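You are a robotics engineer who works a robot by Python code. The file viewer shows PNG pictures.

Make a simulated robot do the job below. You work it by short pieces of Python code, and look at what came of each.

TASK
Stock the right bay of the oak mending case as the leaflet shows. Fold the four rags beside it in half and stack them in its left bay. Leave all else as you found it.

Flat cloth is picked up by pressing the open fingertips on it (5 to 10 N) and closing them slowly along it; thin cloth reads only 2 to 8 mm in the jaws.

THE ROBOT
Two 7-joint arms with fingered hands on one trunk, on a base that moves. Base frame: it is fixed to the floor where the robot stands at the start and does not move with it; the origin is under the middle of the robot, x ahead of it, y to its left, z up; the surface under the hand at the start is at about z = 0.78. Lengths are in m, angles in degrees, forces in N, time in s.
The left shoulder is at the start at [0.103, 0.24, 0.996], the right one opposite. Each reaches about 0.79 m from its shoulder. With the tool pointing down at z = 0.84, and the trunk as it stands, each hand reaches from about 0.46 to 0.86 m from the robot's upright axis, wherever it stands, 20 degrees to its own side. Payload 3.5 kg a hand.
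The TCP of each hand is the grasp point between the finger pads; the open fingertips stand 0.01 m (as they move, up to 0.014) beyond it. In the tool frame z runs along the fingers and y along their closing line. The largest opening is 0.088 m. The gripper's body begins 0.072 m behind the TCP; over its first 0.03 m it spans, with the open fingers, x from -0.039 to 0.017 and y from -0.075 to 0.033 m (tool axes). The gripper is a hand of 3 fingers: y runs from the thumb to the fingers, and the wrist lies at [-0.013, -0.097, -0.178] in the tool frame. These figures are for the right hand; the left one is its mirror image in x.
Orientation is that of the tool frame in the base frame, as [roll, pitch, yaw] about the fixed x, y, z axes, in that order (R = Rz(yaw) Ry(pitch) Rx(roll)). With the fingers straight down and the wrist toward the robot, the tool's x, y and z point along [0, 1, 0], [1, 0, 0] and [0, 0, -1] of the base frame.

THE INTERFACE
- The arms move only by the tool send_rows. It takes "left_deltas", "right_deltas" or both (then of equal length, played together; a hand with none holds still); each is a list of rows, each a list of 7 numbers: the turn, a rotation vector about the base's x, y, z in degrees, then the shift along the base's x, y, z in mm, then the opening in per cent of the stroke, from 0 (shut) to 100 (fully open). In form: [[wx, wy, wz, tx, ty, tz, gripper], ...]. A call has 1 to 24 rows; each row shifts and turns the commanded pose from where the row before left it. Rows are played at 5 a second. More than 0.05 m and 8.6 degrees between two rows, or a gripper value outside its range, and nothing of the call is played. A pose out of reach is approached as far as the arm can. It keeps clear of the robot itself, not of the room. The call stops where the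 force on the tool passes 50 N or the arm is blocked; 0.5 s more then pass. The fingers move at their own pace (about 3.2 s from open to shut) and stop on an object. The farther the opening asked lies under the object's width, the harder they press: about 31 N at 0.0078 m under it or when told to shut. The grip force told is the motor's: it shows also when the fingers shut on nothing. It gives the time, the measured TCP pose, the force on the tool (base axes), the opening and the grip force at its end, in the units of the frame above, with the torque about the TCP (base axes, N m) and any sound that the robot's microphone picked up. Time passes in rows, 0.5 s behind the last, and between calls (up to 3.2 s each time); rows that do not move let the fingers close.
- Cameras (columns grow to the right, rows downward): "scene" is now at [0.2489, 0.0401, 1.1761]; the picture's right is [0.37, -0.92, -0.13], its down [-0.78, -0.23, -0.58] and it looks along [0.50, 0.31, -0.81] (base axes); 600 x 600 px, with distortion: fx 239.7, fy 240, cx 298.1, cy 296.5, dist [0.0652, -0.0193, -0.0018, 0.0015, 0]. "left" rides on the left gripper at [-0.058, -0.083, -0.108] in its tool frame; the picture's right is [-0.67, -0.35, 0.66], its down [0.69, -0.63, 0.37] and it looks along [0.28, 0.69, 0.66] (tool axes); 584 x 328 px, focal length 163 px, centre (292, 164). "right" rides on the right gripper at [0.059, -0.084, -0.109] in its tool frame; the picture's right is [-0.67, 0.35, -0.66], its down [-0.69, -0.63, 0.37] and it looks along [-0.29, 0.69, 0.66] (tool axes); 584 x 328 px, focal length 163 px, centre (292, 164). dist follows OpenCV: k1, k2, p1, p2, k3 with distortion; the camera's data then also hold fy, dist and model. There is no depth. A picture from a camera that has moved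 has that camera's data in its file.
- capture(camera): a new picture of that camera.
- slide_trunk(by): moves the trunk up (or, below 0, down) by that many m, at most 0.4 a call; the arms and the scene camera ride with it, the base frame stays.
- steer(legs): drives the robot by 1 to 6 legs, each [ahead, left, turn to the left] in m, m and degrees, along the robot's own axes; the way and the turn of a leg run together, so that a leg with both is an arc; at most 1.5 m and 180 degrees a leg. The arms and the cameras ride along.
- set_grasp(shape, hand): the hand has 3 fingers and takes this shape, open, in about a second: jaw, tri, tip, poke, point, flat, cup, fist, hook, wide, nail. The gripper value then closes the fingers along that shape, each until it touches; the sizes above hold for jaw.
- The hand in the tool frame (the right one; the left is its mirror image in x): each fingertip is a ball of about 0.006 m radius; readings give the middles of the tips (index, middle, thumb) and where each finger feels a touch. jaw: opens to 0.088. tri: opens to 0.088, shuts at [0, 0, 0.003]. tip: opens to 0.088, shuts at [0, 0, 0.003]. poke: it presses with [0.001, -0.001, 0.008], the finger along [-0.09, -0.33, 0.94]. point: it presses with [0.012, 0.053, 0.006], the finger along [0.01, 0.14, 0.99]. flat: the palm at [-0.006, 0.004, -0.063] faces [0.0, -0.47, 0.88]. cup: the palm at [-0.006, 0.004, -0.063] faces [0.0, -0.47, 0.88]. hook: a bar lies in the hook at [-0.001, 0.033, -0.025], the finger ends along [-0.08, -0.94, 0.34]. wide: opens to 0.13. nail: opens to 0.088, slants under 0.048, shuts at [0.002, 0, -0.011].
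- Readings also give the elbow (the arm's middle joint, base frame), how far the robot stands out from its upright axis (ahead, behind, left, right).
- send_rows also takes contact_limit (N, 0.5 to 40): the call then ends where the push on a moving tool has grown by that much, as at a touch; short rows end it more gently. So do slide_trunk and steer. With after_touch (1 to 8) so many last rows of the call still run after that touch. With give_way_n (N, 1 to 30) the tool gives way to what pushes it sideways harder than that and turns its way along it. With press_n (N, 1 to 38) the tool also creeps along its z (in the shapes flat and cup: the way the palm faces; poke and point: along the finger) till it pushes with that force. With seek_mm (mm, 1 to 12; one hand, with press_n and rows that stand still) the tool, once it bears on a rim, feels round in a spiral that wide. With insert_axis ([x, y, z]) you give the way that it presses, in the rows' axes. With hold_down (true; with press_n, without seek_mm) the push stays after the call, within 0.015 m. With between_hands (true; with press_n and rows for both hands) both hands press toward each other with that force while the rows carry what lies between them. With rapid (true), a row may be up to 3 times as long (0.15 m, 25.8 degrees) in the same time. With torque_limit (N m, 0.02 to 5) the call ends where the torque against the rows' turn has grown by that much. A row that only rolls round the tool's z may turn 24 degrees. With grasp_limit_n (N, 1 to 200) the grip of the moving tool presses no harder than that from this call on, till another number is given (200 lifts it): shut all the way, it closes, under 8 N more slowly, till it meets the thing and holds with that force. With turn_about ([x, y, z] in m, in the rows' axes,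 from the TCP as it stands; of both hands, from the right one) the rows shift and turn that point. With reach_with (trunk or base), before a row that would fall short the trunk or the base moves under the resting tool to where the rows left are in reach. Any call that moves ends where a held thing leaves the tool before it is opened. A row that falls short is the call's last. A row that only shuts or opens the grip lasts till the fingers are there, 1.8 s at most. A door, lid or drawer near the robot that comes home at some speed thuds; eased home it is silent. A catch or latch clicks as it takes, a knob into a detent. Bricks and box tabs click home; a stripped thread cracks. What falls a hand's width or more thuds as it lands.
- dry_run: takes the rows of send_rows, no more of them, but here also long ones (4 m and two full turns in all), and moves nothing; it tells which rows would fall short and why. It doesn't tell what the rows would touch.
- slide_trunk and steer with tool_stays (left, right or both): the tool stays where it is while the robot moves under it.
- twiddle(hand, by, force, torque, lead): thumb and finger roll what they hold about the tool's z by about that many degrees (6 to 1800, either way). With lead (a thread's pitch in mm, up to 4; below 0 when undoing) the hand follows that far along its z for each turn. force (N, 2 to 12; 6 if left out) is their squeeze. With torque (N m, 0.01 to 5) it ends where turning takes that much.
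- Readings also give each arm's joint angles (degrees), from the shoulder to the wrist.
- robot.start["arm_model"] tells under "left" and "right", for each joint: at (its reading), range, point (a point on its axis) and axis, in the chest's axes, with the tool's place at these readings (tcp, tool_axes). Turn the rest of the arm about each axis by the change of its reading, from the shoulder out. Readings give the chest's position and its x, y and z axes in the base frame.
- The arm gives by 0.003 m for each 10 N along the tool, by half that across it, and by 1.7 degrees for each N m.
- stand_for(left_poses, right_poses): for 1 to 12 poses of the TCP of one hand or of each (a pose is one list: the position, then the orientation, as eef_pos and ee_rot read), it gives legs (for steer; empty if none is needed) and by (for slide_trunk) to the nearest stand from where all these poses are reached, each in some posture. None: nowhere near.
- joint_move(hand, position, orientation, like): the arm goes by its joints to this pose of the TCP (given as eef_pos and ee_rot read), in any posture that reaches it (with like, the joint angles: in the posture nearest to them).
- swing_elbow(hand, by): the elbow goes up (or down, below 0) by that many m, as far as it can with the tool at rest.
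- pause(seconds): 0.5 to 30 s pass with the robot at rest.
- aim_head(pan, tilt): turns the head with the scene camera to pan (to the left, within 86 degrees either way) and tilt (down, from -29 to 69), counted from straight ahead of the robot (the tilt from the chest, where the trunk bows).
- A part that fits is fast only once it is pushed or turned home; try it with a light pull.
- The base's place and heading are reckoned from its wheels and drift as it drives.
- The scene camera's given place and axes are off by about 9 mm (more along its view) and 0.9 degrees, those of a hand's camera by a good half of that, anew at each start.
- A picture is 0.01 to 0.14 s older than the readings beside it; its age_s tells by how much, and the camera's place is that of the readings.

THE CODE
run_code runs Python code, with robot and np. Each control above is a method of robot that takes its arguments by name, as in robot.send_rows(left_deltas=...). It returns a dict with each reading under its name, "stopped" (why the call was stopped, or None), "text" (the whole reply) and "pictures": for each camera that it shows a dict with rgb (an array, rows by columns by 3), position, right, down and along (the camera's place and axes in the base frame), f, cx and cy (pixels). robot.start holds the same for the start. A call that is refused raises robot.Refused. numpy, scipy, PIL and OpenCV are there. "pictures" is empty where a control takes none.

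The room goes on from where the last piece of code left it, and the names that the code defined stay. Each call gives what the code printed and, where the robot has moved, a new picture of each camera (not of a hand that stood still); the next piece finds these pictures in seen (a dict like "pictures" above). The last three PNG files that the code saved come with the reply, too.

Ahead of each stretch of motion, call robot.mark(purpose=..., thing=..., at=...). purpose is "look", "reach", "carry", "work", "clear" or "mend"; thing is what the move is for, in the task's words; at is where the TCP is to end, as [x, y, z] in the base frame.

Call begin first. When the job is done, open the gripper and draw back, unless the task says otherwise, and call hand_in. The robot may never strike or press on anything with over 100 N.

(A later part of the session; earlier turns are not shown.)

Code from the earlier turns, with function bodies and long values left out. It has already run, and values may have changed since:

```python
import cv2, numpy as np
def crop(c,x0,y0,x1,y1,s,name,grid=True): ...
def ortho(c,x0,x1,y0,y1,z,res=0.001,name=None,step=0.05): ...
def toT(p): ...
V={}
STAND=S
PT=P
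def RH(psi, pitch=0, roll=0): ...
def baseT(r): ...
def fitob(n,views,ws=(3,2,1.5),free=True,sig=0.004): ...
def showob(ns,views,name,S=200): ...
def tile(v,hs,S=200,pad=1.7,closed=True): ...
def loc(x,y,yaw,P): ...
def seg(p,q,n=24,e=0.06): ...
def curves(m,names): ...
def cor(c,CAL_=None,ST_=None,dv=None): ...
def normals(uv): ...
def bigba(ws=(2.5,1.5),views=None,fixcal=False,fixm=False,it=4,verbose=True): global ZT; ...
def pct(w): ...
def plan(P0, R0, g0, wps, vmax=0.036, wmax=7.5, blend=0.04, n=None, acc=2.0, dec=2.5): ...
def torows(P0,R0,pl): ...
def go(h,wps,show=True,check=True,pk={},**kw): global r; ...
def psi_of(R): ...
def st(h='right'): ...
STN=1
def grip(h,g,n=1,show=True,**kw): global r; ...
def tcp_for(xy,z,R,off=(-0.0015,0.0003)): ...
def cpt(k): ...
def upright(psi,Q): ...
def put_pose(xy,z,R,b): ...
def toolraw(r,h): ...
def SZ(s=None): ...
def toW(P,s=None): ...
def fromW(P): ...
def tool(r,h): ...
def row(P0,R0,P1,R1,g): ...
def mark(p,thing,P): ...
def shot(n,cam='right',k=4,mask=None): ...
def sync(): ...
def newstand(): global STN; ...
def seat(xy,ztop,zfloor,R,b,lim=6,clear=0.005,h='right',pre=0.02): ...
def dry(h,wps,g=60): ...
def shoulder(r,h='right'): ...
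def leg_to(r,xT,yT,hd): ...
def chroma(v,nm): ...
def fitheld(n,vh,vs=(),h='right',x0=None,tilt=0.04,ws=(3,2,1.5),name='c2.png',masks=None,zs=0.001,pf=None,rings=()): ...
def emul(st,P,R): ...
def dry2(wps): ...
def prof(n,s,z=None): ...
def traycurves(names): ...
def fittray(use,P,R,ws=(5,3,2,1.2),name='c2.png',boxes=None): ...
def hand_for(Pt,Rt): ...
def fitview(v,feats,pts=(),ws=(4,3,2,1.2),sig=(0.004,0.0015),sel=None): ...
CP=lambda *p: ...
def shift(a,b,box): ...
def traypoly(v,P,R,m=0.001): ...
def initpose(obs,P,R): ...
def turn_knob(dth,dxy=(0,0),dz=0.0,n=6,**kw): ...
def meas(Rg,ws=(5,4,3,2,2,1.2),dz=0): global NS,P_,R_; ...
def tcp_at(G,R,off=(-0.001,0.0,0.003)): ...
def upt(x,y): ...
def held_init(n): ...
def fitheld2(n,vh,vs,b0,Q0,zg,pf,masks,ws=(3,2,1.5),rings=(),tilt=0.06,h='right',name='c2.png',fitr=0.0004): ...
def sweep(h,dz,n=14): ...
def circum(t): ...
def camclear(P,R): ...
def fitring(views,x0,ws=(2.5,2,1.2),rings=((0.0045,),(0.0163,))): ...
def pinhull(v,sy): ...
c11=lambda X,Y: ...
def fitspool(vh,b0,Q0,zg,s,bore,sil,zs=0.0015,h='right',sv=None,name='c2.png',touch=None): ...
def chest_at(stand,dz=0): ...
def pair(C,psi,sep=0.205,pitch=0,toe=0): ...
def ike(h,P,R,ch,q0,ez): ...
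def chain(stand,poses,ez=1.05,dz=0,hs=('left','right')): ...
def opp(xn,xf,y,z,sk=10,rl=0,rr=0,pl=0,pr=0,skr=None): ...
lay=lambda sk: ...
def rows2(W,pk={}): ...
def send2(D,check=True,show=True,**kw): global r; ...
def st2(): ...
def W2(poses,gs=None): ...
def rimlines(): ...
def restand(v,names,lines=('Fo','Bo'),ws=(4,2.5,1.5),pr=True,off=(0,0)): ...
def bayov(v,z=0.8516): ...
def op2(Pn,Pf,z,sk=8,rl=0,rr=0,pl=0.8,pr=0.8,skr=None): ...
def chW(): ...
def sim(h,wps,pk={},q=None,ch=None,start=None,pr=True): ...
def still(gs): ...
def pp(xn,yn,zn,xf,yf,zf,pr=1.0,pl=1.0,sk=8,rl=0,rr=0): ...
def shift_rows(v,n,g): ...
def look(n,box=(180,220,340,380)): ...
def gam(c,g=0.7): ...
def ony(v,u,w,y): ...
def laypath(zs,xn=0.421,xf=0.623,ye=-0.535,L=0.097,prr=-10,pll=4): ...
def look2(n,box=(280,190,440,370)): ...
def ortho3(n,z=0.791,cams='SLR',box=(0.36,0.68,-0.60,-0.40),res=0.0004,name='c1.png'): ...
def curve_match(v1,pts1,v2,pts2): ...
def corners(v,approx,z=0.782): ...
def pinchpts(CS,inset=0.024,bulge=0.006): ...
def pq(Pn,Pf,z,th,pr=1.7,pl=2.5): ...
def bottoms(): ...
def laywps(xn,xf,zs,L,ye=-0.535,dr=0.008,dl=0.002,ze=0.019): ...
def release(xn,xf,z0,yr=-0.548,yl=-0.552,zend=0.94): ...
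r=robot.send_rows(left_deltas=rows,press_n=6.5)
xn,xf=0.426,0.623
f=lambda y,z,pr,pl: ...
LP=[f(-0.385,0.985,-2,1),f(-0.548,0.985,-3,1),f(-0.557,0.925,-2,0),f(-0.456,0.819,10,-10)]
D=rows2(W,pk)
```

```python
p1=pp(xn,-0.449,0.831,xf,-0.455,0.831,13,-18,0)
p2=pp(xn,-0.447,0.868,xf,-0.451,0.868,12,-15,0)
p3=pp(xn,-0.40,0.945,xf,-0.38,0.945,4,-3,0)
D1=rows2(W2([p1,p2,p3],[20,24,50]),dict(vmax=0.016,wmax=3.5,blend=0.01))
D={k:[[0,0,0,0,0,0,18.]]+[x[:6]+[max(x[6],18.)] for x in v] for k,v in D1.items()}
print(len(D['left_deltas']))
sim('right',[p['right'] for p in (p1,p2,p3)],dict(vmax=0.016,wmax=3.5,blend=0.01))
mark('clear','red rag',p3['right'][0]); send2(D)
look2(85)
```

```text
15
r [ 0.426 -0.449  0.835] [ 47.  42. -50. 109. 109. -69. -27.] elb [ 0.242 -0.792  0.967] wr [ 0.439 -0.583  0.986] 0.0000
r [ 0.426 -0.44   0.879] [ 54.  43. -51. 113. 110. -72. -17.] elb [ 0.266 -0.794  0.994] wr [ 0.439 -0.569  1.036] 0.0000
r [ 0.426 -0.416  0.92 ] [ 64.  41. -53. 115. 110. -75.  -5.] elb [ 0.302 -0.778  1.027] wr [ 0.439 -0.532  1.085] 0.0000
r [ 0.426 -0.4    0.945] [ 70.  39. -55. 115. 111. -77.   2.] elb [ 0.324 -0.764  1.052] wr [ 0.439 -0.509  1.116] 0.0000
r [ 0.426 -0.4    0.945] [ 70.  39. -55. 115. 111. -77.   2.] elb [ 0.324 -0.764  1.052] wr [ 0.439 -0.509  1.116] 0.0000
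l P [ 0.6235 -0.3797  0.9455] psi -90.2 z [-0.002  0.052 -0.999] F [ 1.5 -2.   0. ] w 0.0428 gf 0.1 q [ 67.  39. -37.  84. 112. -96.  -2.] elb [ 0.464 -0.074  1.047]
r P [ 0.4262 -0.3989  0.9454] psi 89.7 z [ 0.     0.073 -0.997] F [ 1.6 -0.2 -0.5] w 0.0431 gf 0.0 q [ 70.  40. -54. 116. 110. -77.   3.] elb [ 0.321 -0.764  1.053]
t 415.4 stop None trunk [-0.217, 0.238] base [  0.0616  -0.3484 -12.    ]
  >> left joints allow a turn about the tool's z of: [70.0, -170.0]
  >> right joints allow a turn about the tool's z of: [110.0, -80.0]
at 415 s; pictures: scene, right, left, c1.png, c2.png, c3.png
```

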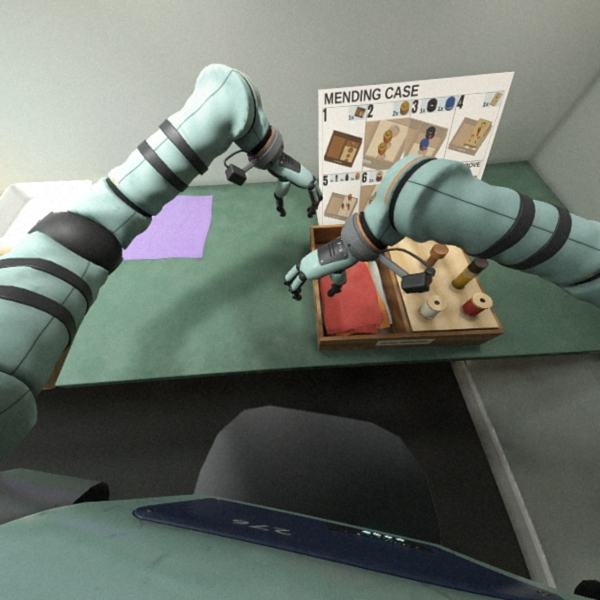

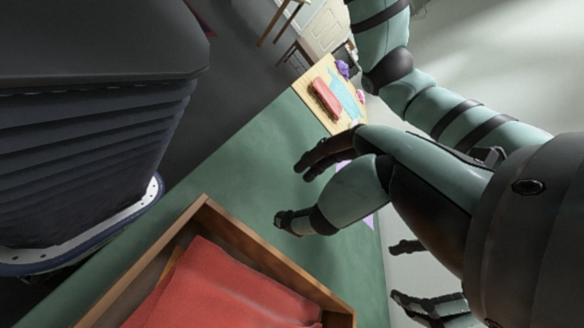

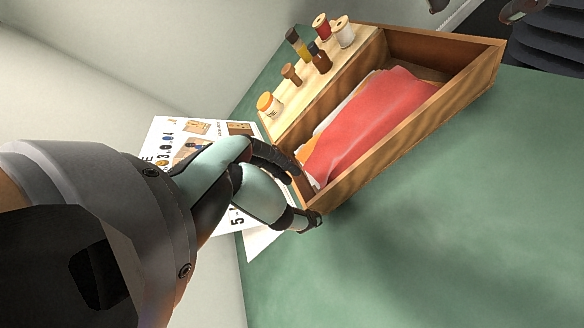

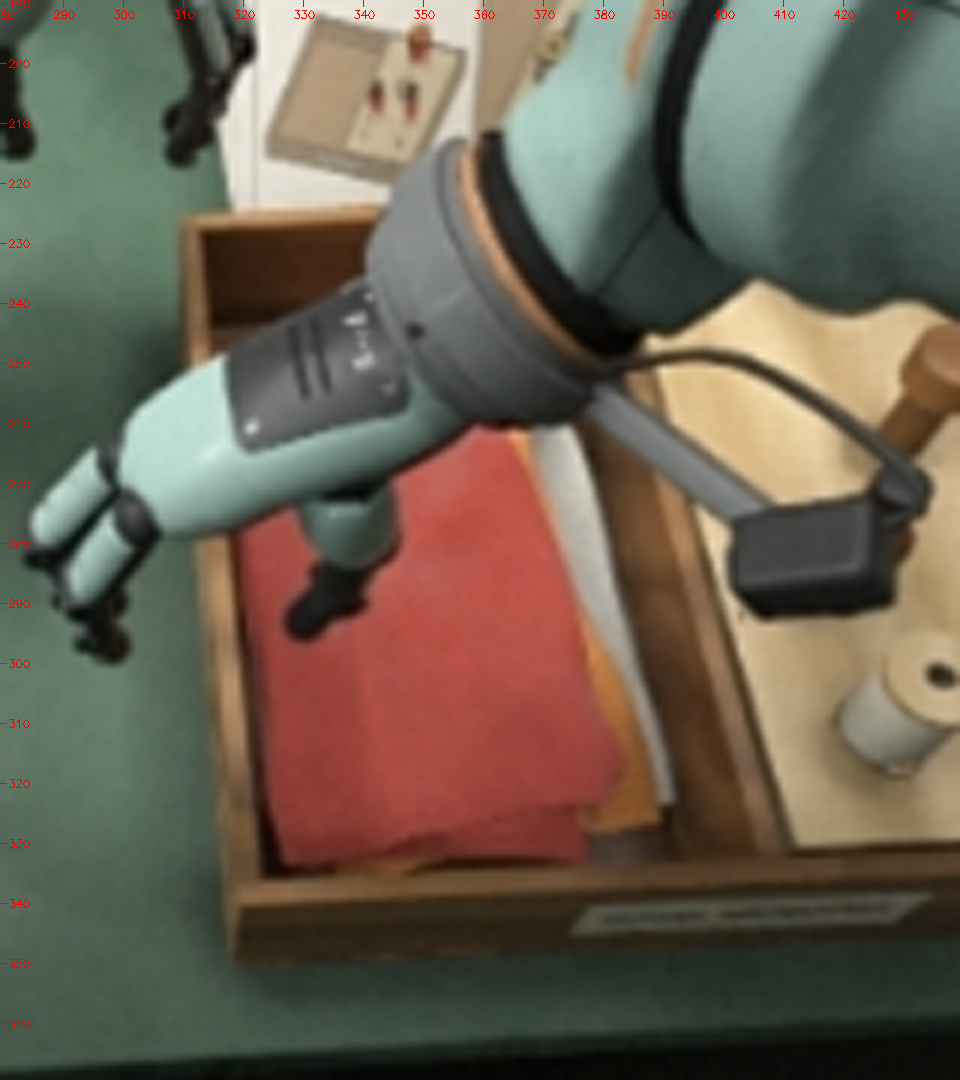

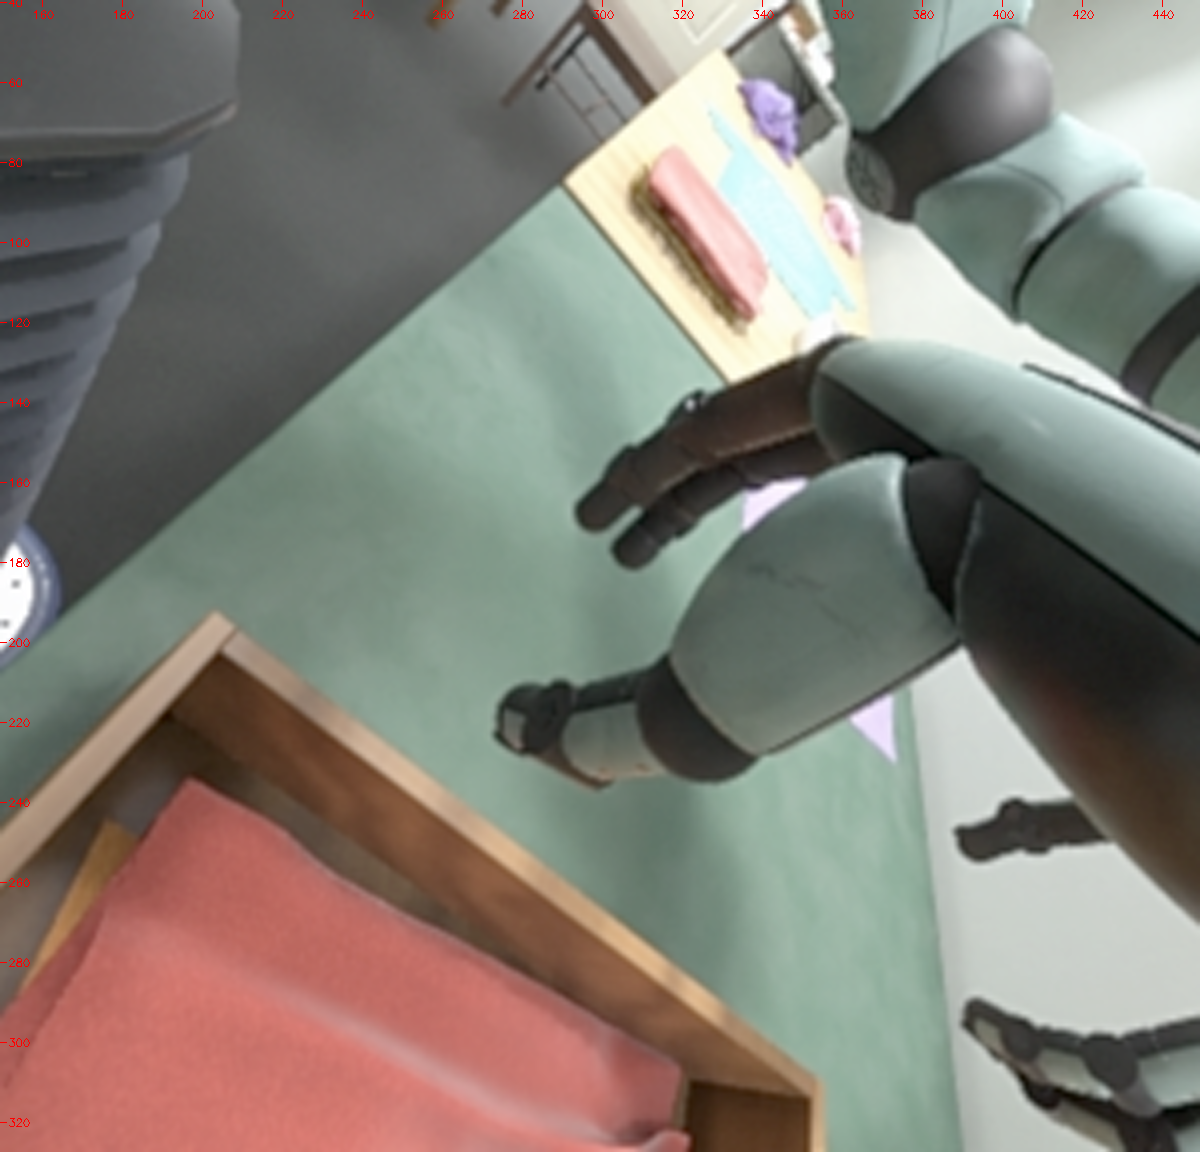

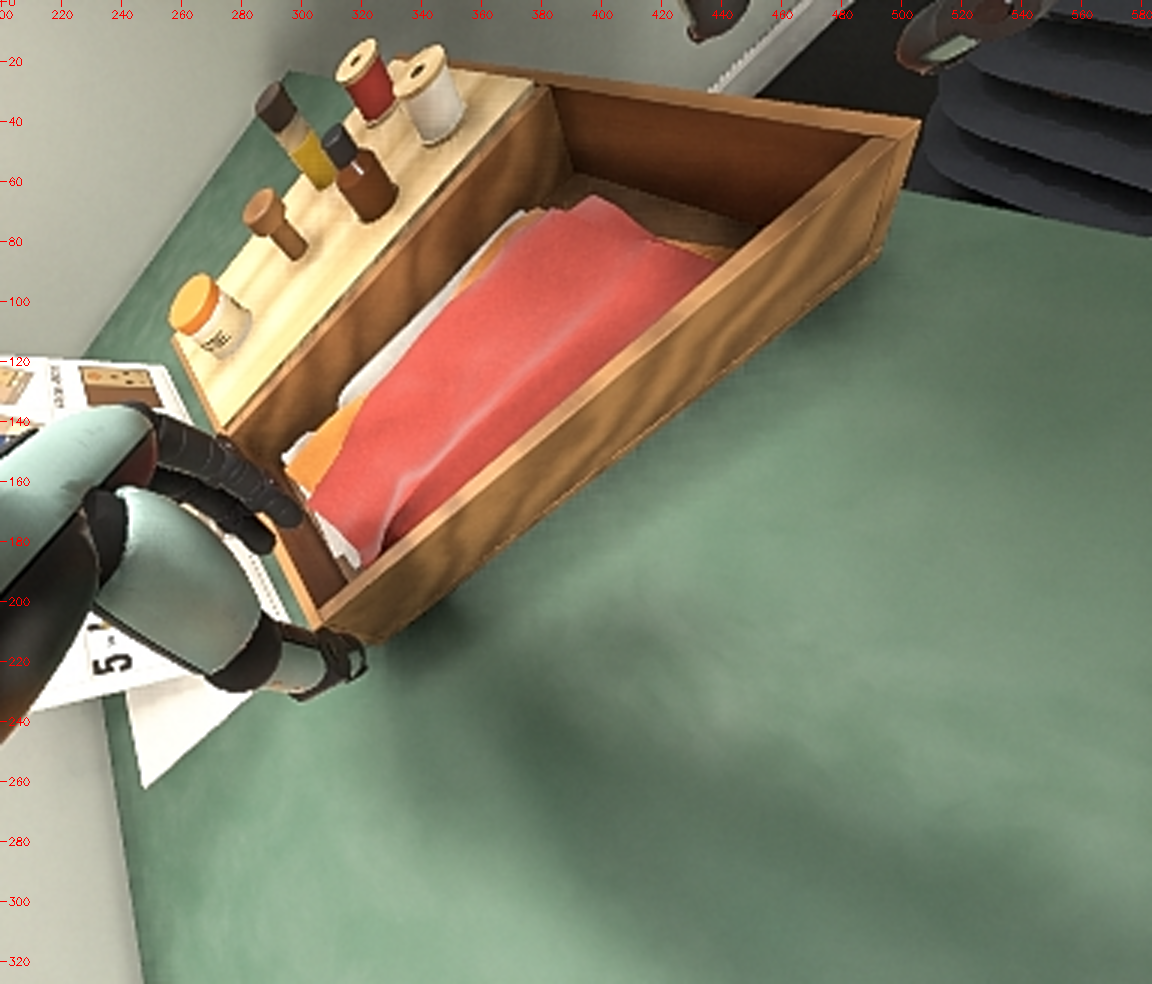

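```python
ortho3(85,0.803,'SLR',(0.36,0.68,-0.60,-0.40),0.0005)
print(r['text'])
```

```text
time: 415.4
left_eef_pos: [0.7204, -0.1152, 0.9455]
left_ee_rot: [-177.0, 0.1, 21.9]
left_ft_force: [2.1, -1.3, 0.0]
left_torque: [-0.07, 0.24, -0.11]
left_grip_width: 0.0428
left_grip_force: 0.1
left_shape: jaw
left_fingertips: [[-0.0052, 0.0276, 0.0039], [0.0107, 0.0272, 0.0041], [-0.0002, -0.0294, 0.0032]]
left_joint angles: [67.4, 39.2, -37.2, 84.1, 112.1, -96.1, -1.7]
left_elbow: [0.458, 0.108, 1.047]
right_eef_pos: [0.5448, -0.2072, 0.9454]
right_ee_rot: [175.8, 0.0, -158.2]
right_ft_force: [1.6, 0.4, -0.5]
right_torque: [-0.11, 0.31, 0.08]
right_grip_width: 0.0431
right_grip_force: 0.0
right_shape: jaw
right_fingertips: [[0.0056, 0.0281, 0.0033], [-0.009, 0.0283, 0.0036], [-0.0002, -0.0288, 0.0016]]
right_joint angles: [70.0, 39.6, -54.2, 116.0, 110.4, -77.1, 2.9]
right_elbow: [0.585, -0.585, 1.053]
left joints allow a turn about the tool's z of: [70.0, -170.0]
right joints allow a turn about the tool's z of: [110.0, -80.0]
trunk travel left (down, up): [-0.217, 0.238]
robot x, y, heading: [0.1876, -0.3, 10.0]
stands out: [0.6, 0.26, 0.43, 0.42]
chest position: [0.2086, -0.2962, 1.1397]
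chest axes: [[0.9731, 0.1719, -0.1531], [-0.174, 0.9847, -0.0003], [0.1507, 0.0269, 0.9882]]
head pan, tilt: [8.1, 52.1]
at 415 s; pictures: c1.png
```

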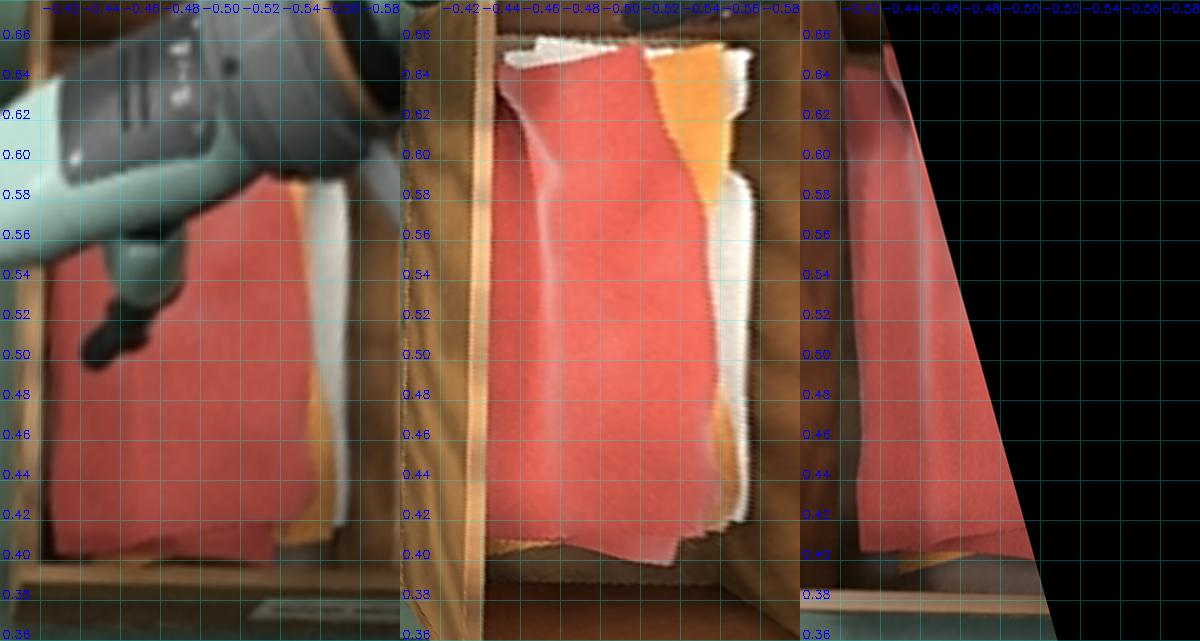

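```python
b0=toW(np.r_[baseT(r)[:2],0]);print(baseT(r),b0,STAND[STN],STN)
STN0=STN;HOME=(b0[0],b0[1],-12+np.degrees(STAND[STN][2]))
lg=leg_to(r,b0[0],b0[1]+0.27,HOME[2]);print(lg)
mark('reach','violet rag',np.array([0.6235,-0.11,0.9455]))
r=robot.steer(legs=[lg]);newstand();st2()
shot('S86','scene');shot('L86','left');shot('R86','right')
print(list(PT.keys()))
```

```text
[  0.0616  -0.3484 -12.    ] [ 0.0603 -0.3506  0.    ] [-0.0012 -0.0022 -0.0015] 5
[-0.05652358086440229, 0.2640172055118102, 0.0]
l P [ 0.6232 -0.1095  0.9455] psi -90.1 z [-0.002  0.052 -0.999] F [ 0.1 -1.4  2.1] w 0.0428 gf 0.1 q [ 67.  39. -37.  84. 112. -96.  -2.] elb [0.463 0.195 1.047]
r P [ 0.4258 -0.1293  0.9454] psi 89.8 z [ 0.002  0.073 -0.997] F [1.5 0.  1.2] w 0.0431 gf 0.0 q [ 70.  40. -54. 116. 110. -77.   3.] elb [ 0.321 -0.495  1.052]
t 417.7 stop None trunk [-0.217, 0.237] base [  0.0611  -0.0818 -12.1   ]
['cBL', 'cFL', 'cFLb', 'cBR', 'cFR', 'dv', 'tBL', 'tFR', 'tab', 'lTR', 'lTL', 'lBR', 'wBR', 'oFR', 'spW', 'vFL', 'vBR', 'vFR', 'oBL', 'oFL', 'oBR', 'rBL', 'rBR', 'rFR', 'wBL', 'wFR', 'wFL']
at 418 s; pictures: scene, right, left
```

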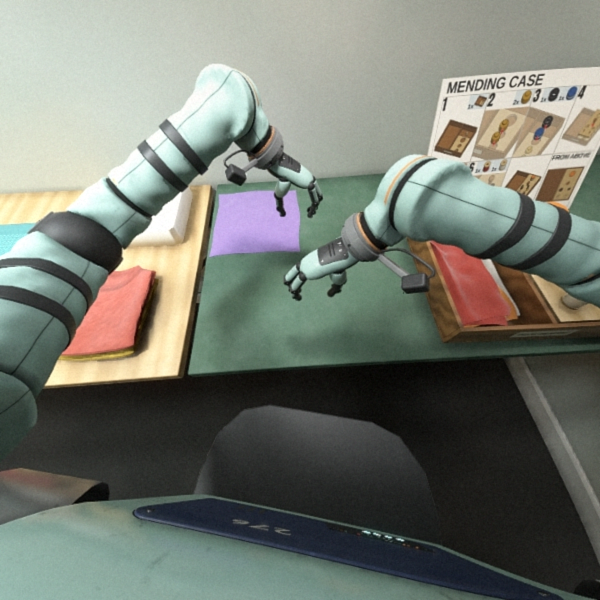

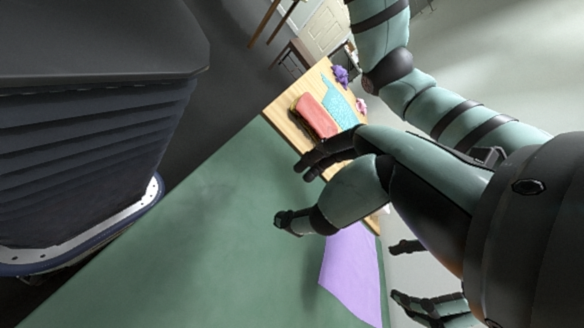

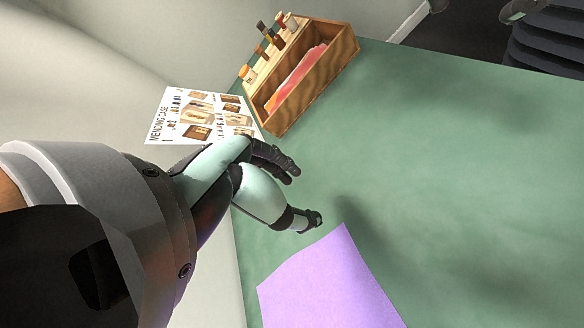

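```python
restand('S86',['cFL','cFLb','lTL','vFL','vFR','vBR'])
print({k:PT[k].round(3).tolist() for k in('vFL','vFR','vBR')})
print(np.round(corners('S86',[(0.656,0.132),(0.655,-0.116),(0.906,-0.119),(0.908,0.128)]),4))
print(np.round(corners('L86',[(0.655,-0.116),(0.906,-0.119)]),4))
ortho(cor('S86'),0.32,0.96,-0.2,0.4,0.781,0.0008,'c1.png',step=0.04)
crop(V['S86'],100,160,340,390,5,'c2.png')
wp=[(np.array([0.683,0.006,0.84]),RH(-90,1.5)),(np.array([0.683,0.006,0.792]),RH(-90,1.5)),(np.array([0.44,0.006,0.792]),RH(-90,1.5))]
sim('left',wp);
```

```text
stand [-0.0008 -0.0022 -0.0015] -> [-0.0084 -0.0122  0.0099] {'cFL': [-1.5, 0.6], 'cFLb': [0.1, 0.5], 'lTL': [-0.1, -1.0], 'vFL': [2.5, -3.0], 'vFR': [0.4, -1.9]} [-0.04, -0.04]
{'vFL': [0.656, 0.132, 0.782], 'vFR': [0.655, -0.115, 0.783], 'vBR': [0.906, -0.119, 0.783]}
[[ 0.6468  0.1376  0.782 ]
 [ 0.6484 -0.1144  0.782 ]
 [ 0.9196 -0.1245  0.782 ]
 [ 0.898   0.1369  0.782 ]]
[[ 0.6469 -0.1171  0.782 ]
 [ 0.8973 -0.1173  0.782 ]]
l [ 0.633 -0.083  0.919] [ 63.  40. -35.  80. 112. -95. -11.] elb [0.444 0.202 1.032] wr [0.645 0.008 1.1  ] 0.0000
l [ 0.674 -0.01   0.854] [ 57.  40. -29.  64. 114. -94. -32.] elb [0.429 0.215 1.009] wr [0.687 0.09  1.03 ] 0.0000
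l [0.648 0.006 0.792] [ 48.  39. -28.  67. 110. -88. -39.] elb [0.401 0.231 0.974] wr [0.661 0.108 0.967] 0.0000
l [0.542 0.006 0.792] [ 32.  48. -27.  99. 104. -82. -25.] elb [0.339 0.296 0.953] wr [0.555 0.108 0.967] 0.0000
l [0.449 0.006 0.792] [ 19.  52. -26. 120.  95. -78. -15.] elb [0.284 0.333 0.946] wr [0.461 0.108 0.967] 0.0000
l [0.44  0.006 0.792] [ 18.  52. -26. 122.  94. -78. -14.] elb [0.279 0.335 0.946] wr [0.453 0.108 0.967] 0.0000
at 418 s; pictures: c1.png, c2.png
```

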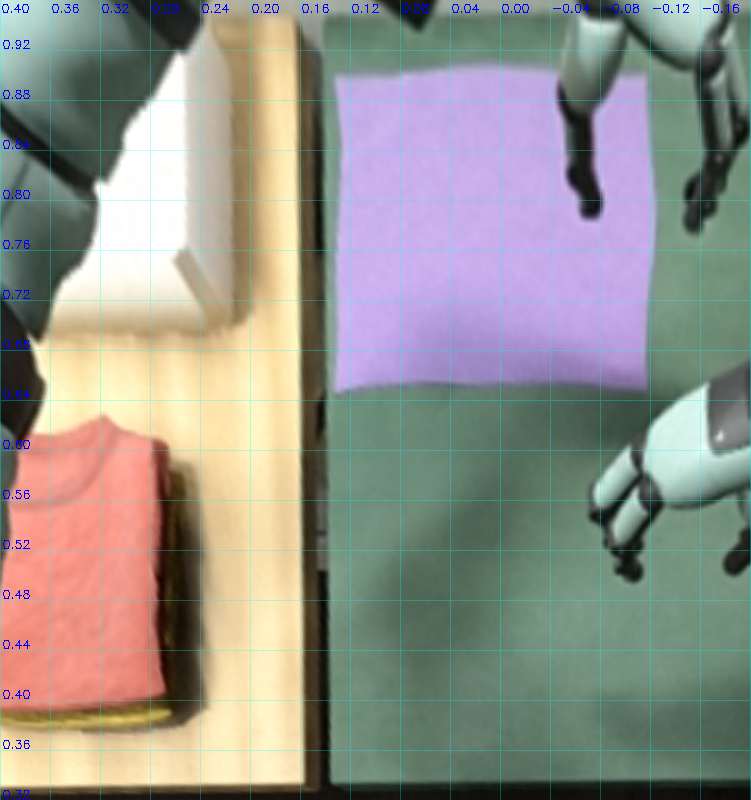

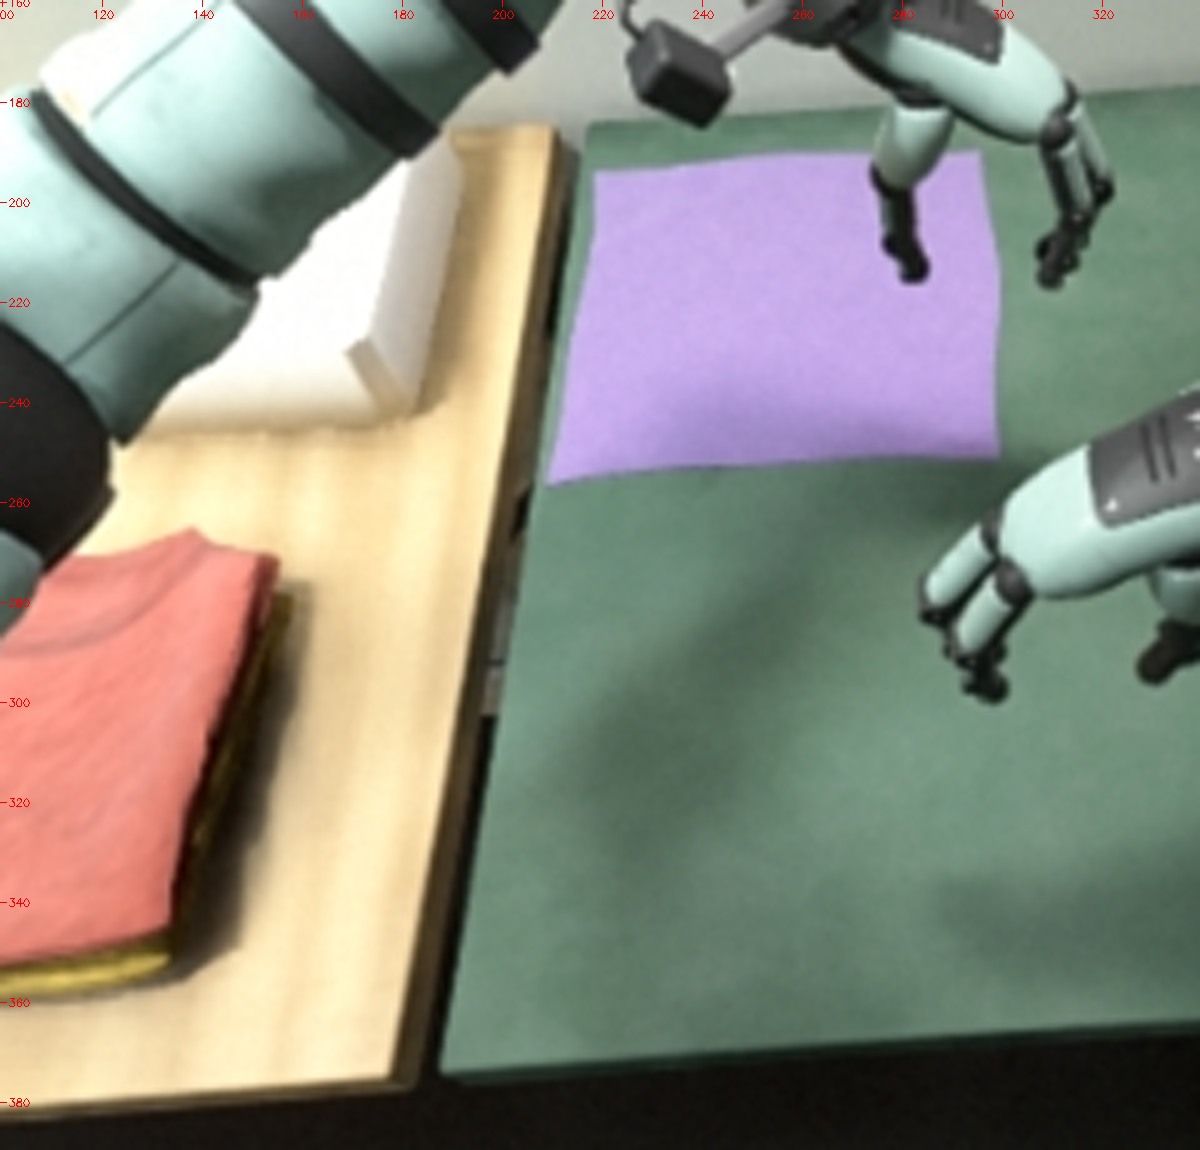

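```python
Ps=np.array([0.680,0.0105,0.792])
mark('reach','violet rag',Ps)
go('left',[(Ps+[0,0,0.04],RH(-90,1.7),100),(Ps,RH(-90,1.7),100)],pk=dict(vmax=0.034,blend=0.03))
grip('left',100,5,press_n=6)
bottoms();st2()
shot('S87','scene');shot('L87','left')
crop(V['L87'],200,100,450,328,4,'c1.png')
```

```text
left t 420.1 stop None P [0.6801 0.0099 0.7916] psi -90.0 z [-0.004 -0.028 -1.   ] F [-0.8 -0.1  0. ] Tq [-0.07 -0.08  0.07] w 0.0865 gf 0.2 
   q [53.9, 37.0, -27.3, 55.8, 111.8, -89.8, -44.3] elb [0.43  0.217 0.989] trunk [-0.217, 0.237] base [  0.0611  -0.0818 -12.1   ]
  >> left joints allow a turn about the tool's z of: [30.0, -190.0]
left t 421.3 stop None P [0.6805 0.009  0.789 ] psi -89.9 z [ 0.    -0.028 -1.   ] F [ 1.2 -2.3  5.3] Tq [ 0.04 -0.05  0.24] w 0.0815 gf 0.1 
   q [53.9, 36.6, -27.3, 55.2, 111.4, -89.3, -45.0] elb [0.431 0.215 0.988] trunk [-0.217, 0.237] base [  0.0611  -0.0818 -12.1   ]
  >> left joints allow a turn about the tool's z of: [20.0, -190.0]
   tips [[-0.0057, 0.0483, 0.0014], [0.0098, 0.0497, 0.003], [0.0004, -0.05, 0.0013]]
left tips [[-0.0057, 0.0483, 0.0014], [0.0098, 0.0497, 0.003], [0.0004, -0.05, 0.0013]] bottoms [0.7829 0.7814 0.7803] y [-0.039 -0.041  0.059]
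right tips [[0.0056, 0.0281, 0.0033], [-0.009, 0.0283, 0.0036], [-0.0002, -0.0288, 0.0016]] bottoms [0.9379 0.9376 0.9353] y [-0.108 -0.108 -0.165]
l P [0.6805 0.009  0.789 ] psi -89.9 z [ 0.    -0.028 -1.   ] F [ 1.2 -2.3  5.3] w 0.0815 gf 0.1 q [ 54.  37. -27.  55. 111. -89. -45.] elb [0.42  0.207 0.988]
r P [ 0.4185 -0.1363  0.9451] psi 90.4 z [-0.     0.075 -0.997] F [0.2 0.9 0.2] w 0.0431 gf 0.1 q [ 70.  40. -54. 116. 110. -77.   3.] elb [ 0.318 -0.503  1.052]
t 421.3 stop None trunk [-0.217, 0.237] base [  0.0611  -0.0818 -12.1   ]
  >> left joints allow a turn about the tool's z of: [20.0, -190.0]
at 422 s; pictures: scene, left, c1.png
```

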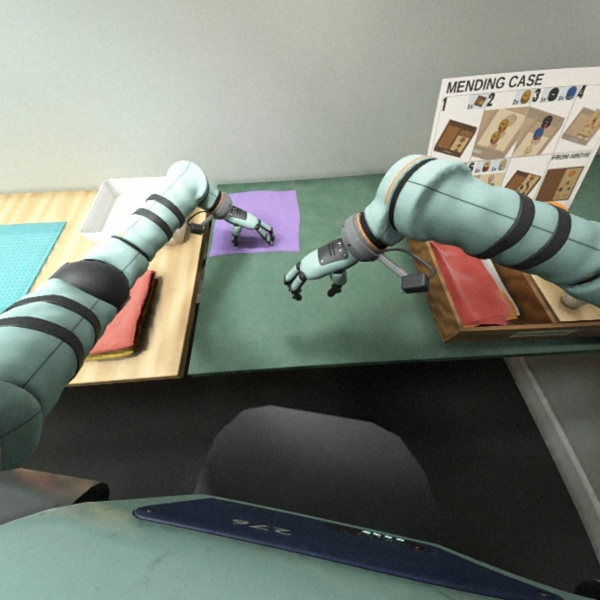

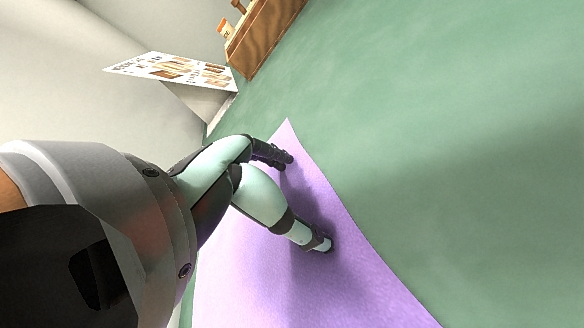

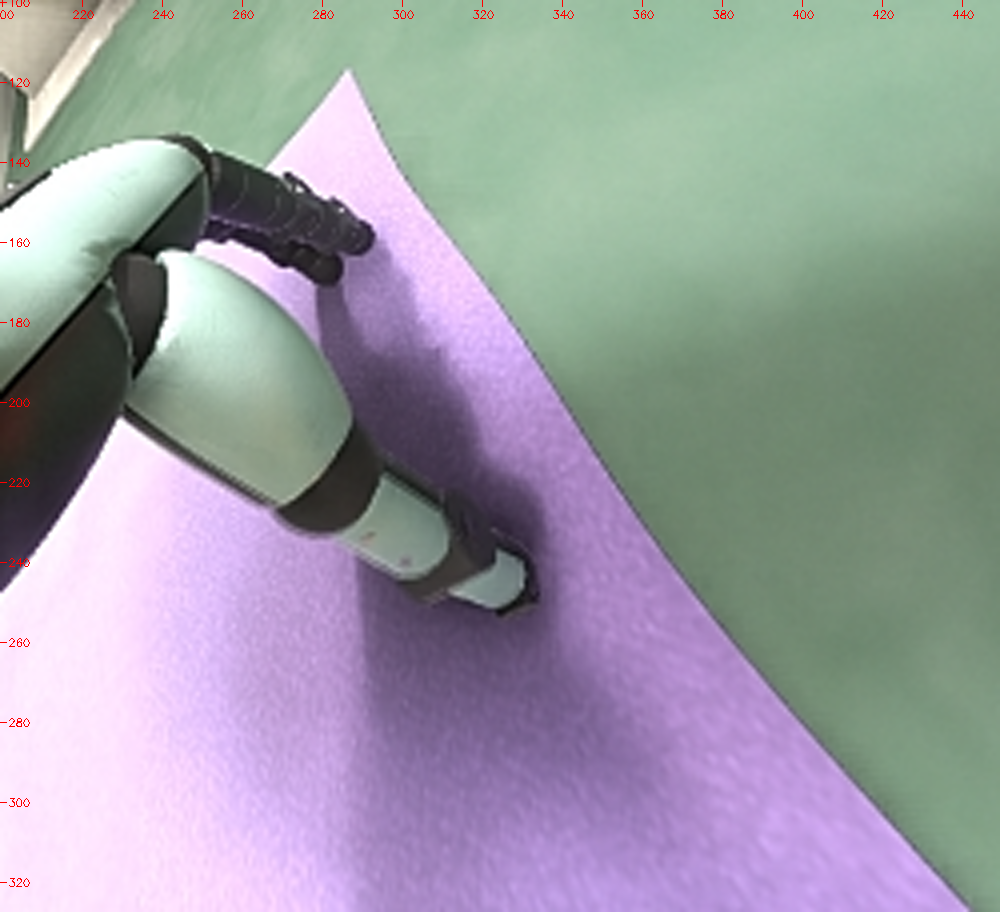

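```python
P0,R0=tool(r,'left');Pe=P0+[-0.24,-0.016,0]
mark('work','violet rag',Pe)
go('left',[(Pe,R0,100)],pk=dict(vmax=0.018,acc=3,dec=3),press_n=6.2)
bottoms()
shot('S88','scene');shot('L88','left');shot('R88','right')
ortho3(88,0.782,'SLR',(0.34,0.74,-0.18,0.18),0.0008)
```

```text
left t 426.2 stop None P [ 0.4418 -0.0064  0.7887] psi -90.1 z [ 0.002 -0.024 -1.   ] F [ 7.2 -0.9  6.7] Tq [ 0.21  0.15 -0.32] w 0.0763 gf 0.1 
   q [20.5, 52.4, -29.7, 121.6, 92.2, -75.5, -12.5] elb [0.302 0.341 0.949] trunk [-0.217, 0.237] base [  0.0611  -0.0818 -12.1   ]
  >> left joints allow a turn about the tool's z of: [140.0, -130.0]
left tips [[-0.0057, 0.0483, 0.0014], [0.0095, 0.0498, 0.0033], [0.0001, -0.0467, 0.0014]] bottoms [0.7825 0.7806 0.7802] y [-0.055 -0.056  0.04 ]
right tips [[0.0056, 0.0281, 0.0033], [-0.009, 0.0283, 0.0036], [-0.0002, -0.0288, 0.0016]] bottoms [0.938  0.9377 0.9355] y [-0.108 -0.108 -0.165]
at 428 s; pictures: scene, left, c1.png
```

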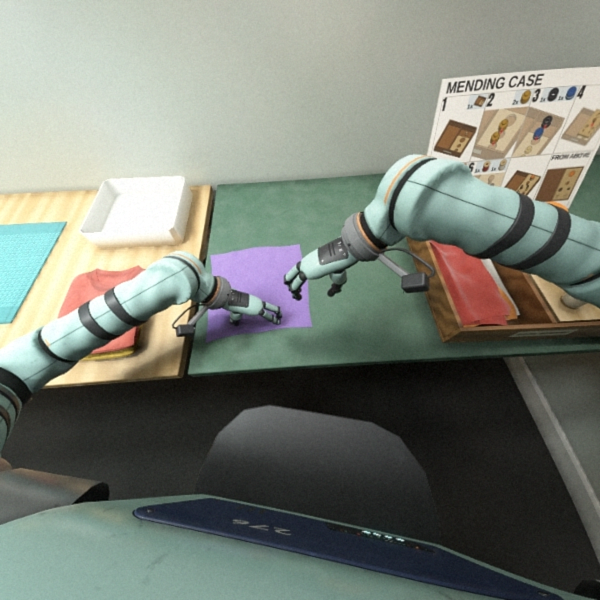

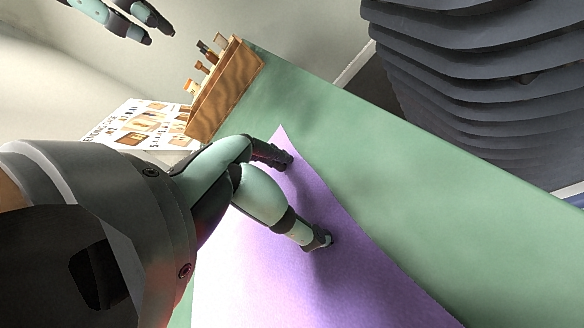

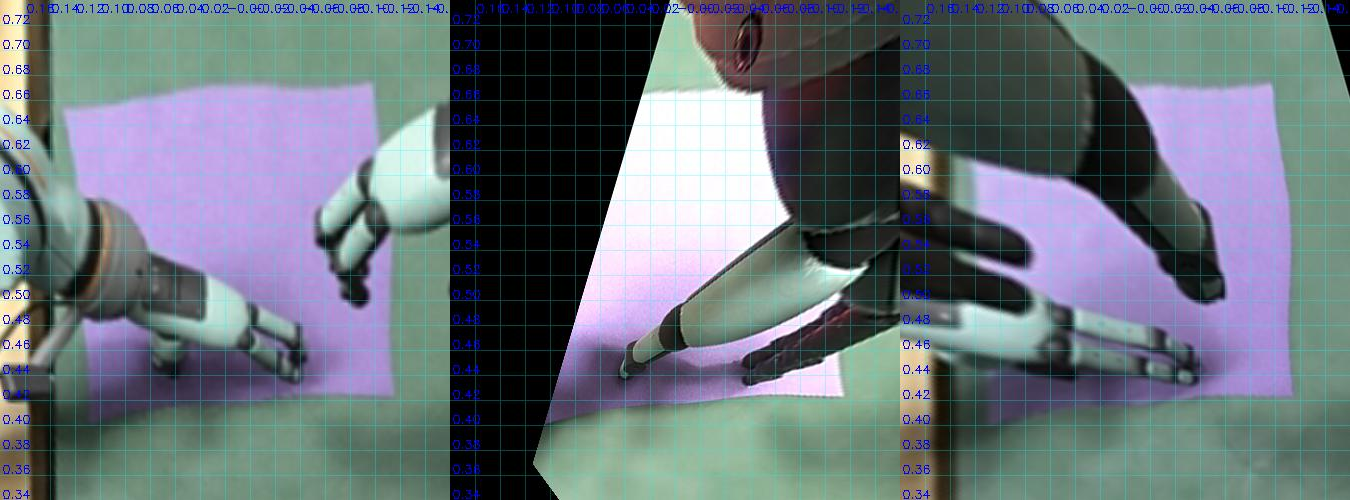

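```python
ap=[(0.402,0.110),(0.424,-0.135),(0.673,-0.118),(0.653,0.129)]
CS=corners('S88',ap);print(np.round(CS,4));print(np.round(corners('R88',ap[:3]),4));print(np.round(corners('L88',ap[1:2]),4))
Pn,Pf,th=pinchpts(CS);print(Pn,Pf,th,np.linalg.norm(Pf-Pn))
print([round(float(np.linalg.norm(CS[i]-CS[(i+1)%4])),4) for i in range(4)])
Pl,Rl=tool(r,'left');Pr,Rr=tool(r,'right')
fin=pq(Pn,Pf,0.792,th,1.1,1.8);ab=pq(Pn,Pf,0.825,th,1.1,1.8)
W={'left':[(Pl+[0.002,0,0.03],Rl,100),(ab['left'][0],ab['left'][1],100),(fin['left'][0],fin['left'][1],100)],
   'right':[(np.array([0.425,-0.125,0.915]),Rr,70),(ab['right'][0]+[0,-0.005,0.02],ab['right'][1],100),(fin['right'][0],fin['right'][1],100)]}
D=rows2(W,dict(vmax=0.028,blend=0.03))
cl=np.cumsum(np.array(D['left_deltas'])[:,3:6],0)/1000;cr=np.cumsum(np.array(D['right_deltas'])[:,3:6],0)/1000
for a,b in zip(cl,cr): print((Pl+SZ()@toT(a)).round(3),(Pr+SZ()@toT(b)).round(3))
print(robot.dry_run(**D)['text'])
sim('left',W['left']);sim('right',W['right']);
```

```text
[[ 0.402   0.11    0.782 ]
 [ 0.4243 -0.1344  0.782 ]
 [ 0.674  -0.1174  0.782 ]
 [ 0.6508  0.1376  0.782 ]]
[[ 0.402   0.11    0.782 ]
 [ 0.4237 -0.1339  0.782 ]
 [ 0.673  -0.1174  0.782 ]]
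[[ 0.4236 -0.1341  0.782 ]]
[ 0.443  -0.0095  0.782 ] [0.6445 0.0085 0.782 ] 5.123577128545932 0.2022773233882789
[0.2454, 0.2503, 0.256, 0.2503]
[ 0.442 -0.006  0.798] [ 0.42  -0.133  0.938]
[ 0.449 -0.006  0.816] [ 0.424 -0.126  0.921]
[ 0.472 -0.004  0.82 ] [ 0.427 -0.112  0.907]
[ 0.498 -0.002  0.82 ] [ 0.43  -0.094  0.895]
[ 0.524 -0.     0.821] [ 0.433 -0.076  0.884]
[0.55  0.002 0.822] [ 0.436 -0.058  0.873]
[0.576 0.003 0.823] [ 0.439 -0.04   0.861]
[0.602 0.005 0.824] [ 0.441 -0.024  0.848]
[0.628 0.007 0.824] [ 0.443 -0.015  0.832]
[0.644 0.008 0.815] [ 0.443 -0.011  0.811]
[0.644 0.009 0.799] [ 0.443 -0.01   0.797]
[0.644 0.009 0.792] [ 0.443 -0.01   0.792]
every row is in reach
left fingertips at the last pose, as now bent (base frame): [[0.616, 0.211, 0.789], [0.629, 0.217, 0.788], [0.578, 0.299, 0.786]]
right fingertips at the last pose, as now bent (base frame): [[0.403, 0.19, 0.79], [0.415, 0.197, 0.79], [0.432, 0.143, 0.789]]
l [ 0.454 -0.006  0.819] [ 25.  55. -29. 122.  97. -78. -10.] elb [0.307 0.333 0.964] wr [0.466 0.096 0.994] 0.0000
l [0.551 0.002 0.822] [ 35.  51. -28. 101. 105. -81. -19.] elb [0.351 0.301 0.971] wr [0.559 0.104 0.997] 0.0000
l [0.642 0.008 0.819] [ 47.  44. -28.  76. 110. -85. -30.] elb [0.395 0.252 0.982] wr [0.645 0.112 0.993] 0.0000
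l [0.644 0.009 0.792] [ 46.  41. -28.  72. 108. -83. -34.] elb [0.392 0.243 0.972] wr [0.648 0.112 0.967] 0.0000
r [ 0.427 -0.115  0.909] [ 68.  34. -57. 110. 105. -76.  -1.] elb [ 0.322 -0.481  1.027] wr [ 0.441 -0.224  1.08 ] 0.0000
r [ 0.441 -0.028  0.852] [ 69.  16. -63.  91.  98. -74.  -6.] elb [ 0.344 -0.389  1.003] wr [ 0.462 -0.128  1.027] 0.0000
r [ 0.443 -0.01   0.792] [ 65.  10. -66.  82.  93. -69. -14.] elb [ 0.33  -0.362  0.974] wr [ 0.465 -0.108  0.968] 0.0000
r [ 0.443 -0.01   0.792] [ 65.  10. -66.  82.  93. -69. -14.] elb [ 0.33  -0.362  0.974] wr [ 0.465 -0.108  0.968] 0.0000
at 430 s; pictures: scene
```

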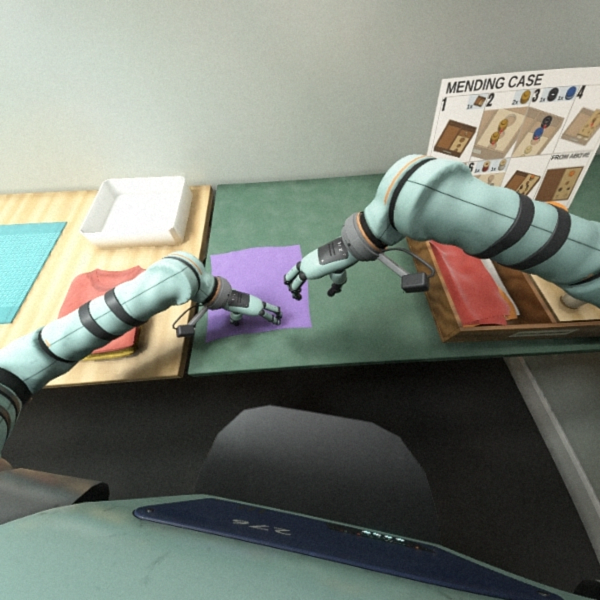

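```python
ortho(cor('S88'),0.38,0.70,-0.16,0.16,0.782,0.0003,'c1.png',step=0.02)
ortho(cor('R88'),0.38,0.70,-0.16,0.16,0.782,0.0003,'c2.png',step=0.02)
ortho(cor('L88'),0.38,0.70,-0.16,0.16,0.782,0.0003,'c3.png',step=0.02)
```

```text
at 430 s; pictures: c1.png, c2.png, c3.png
```

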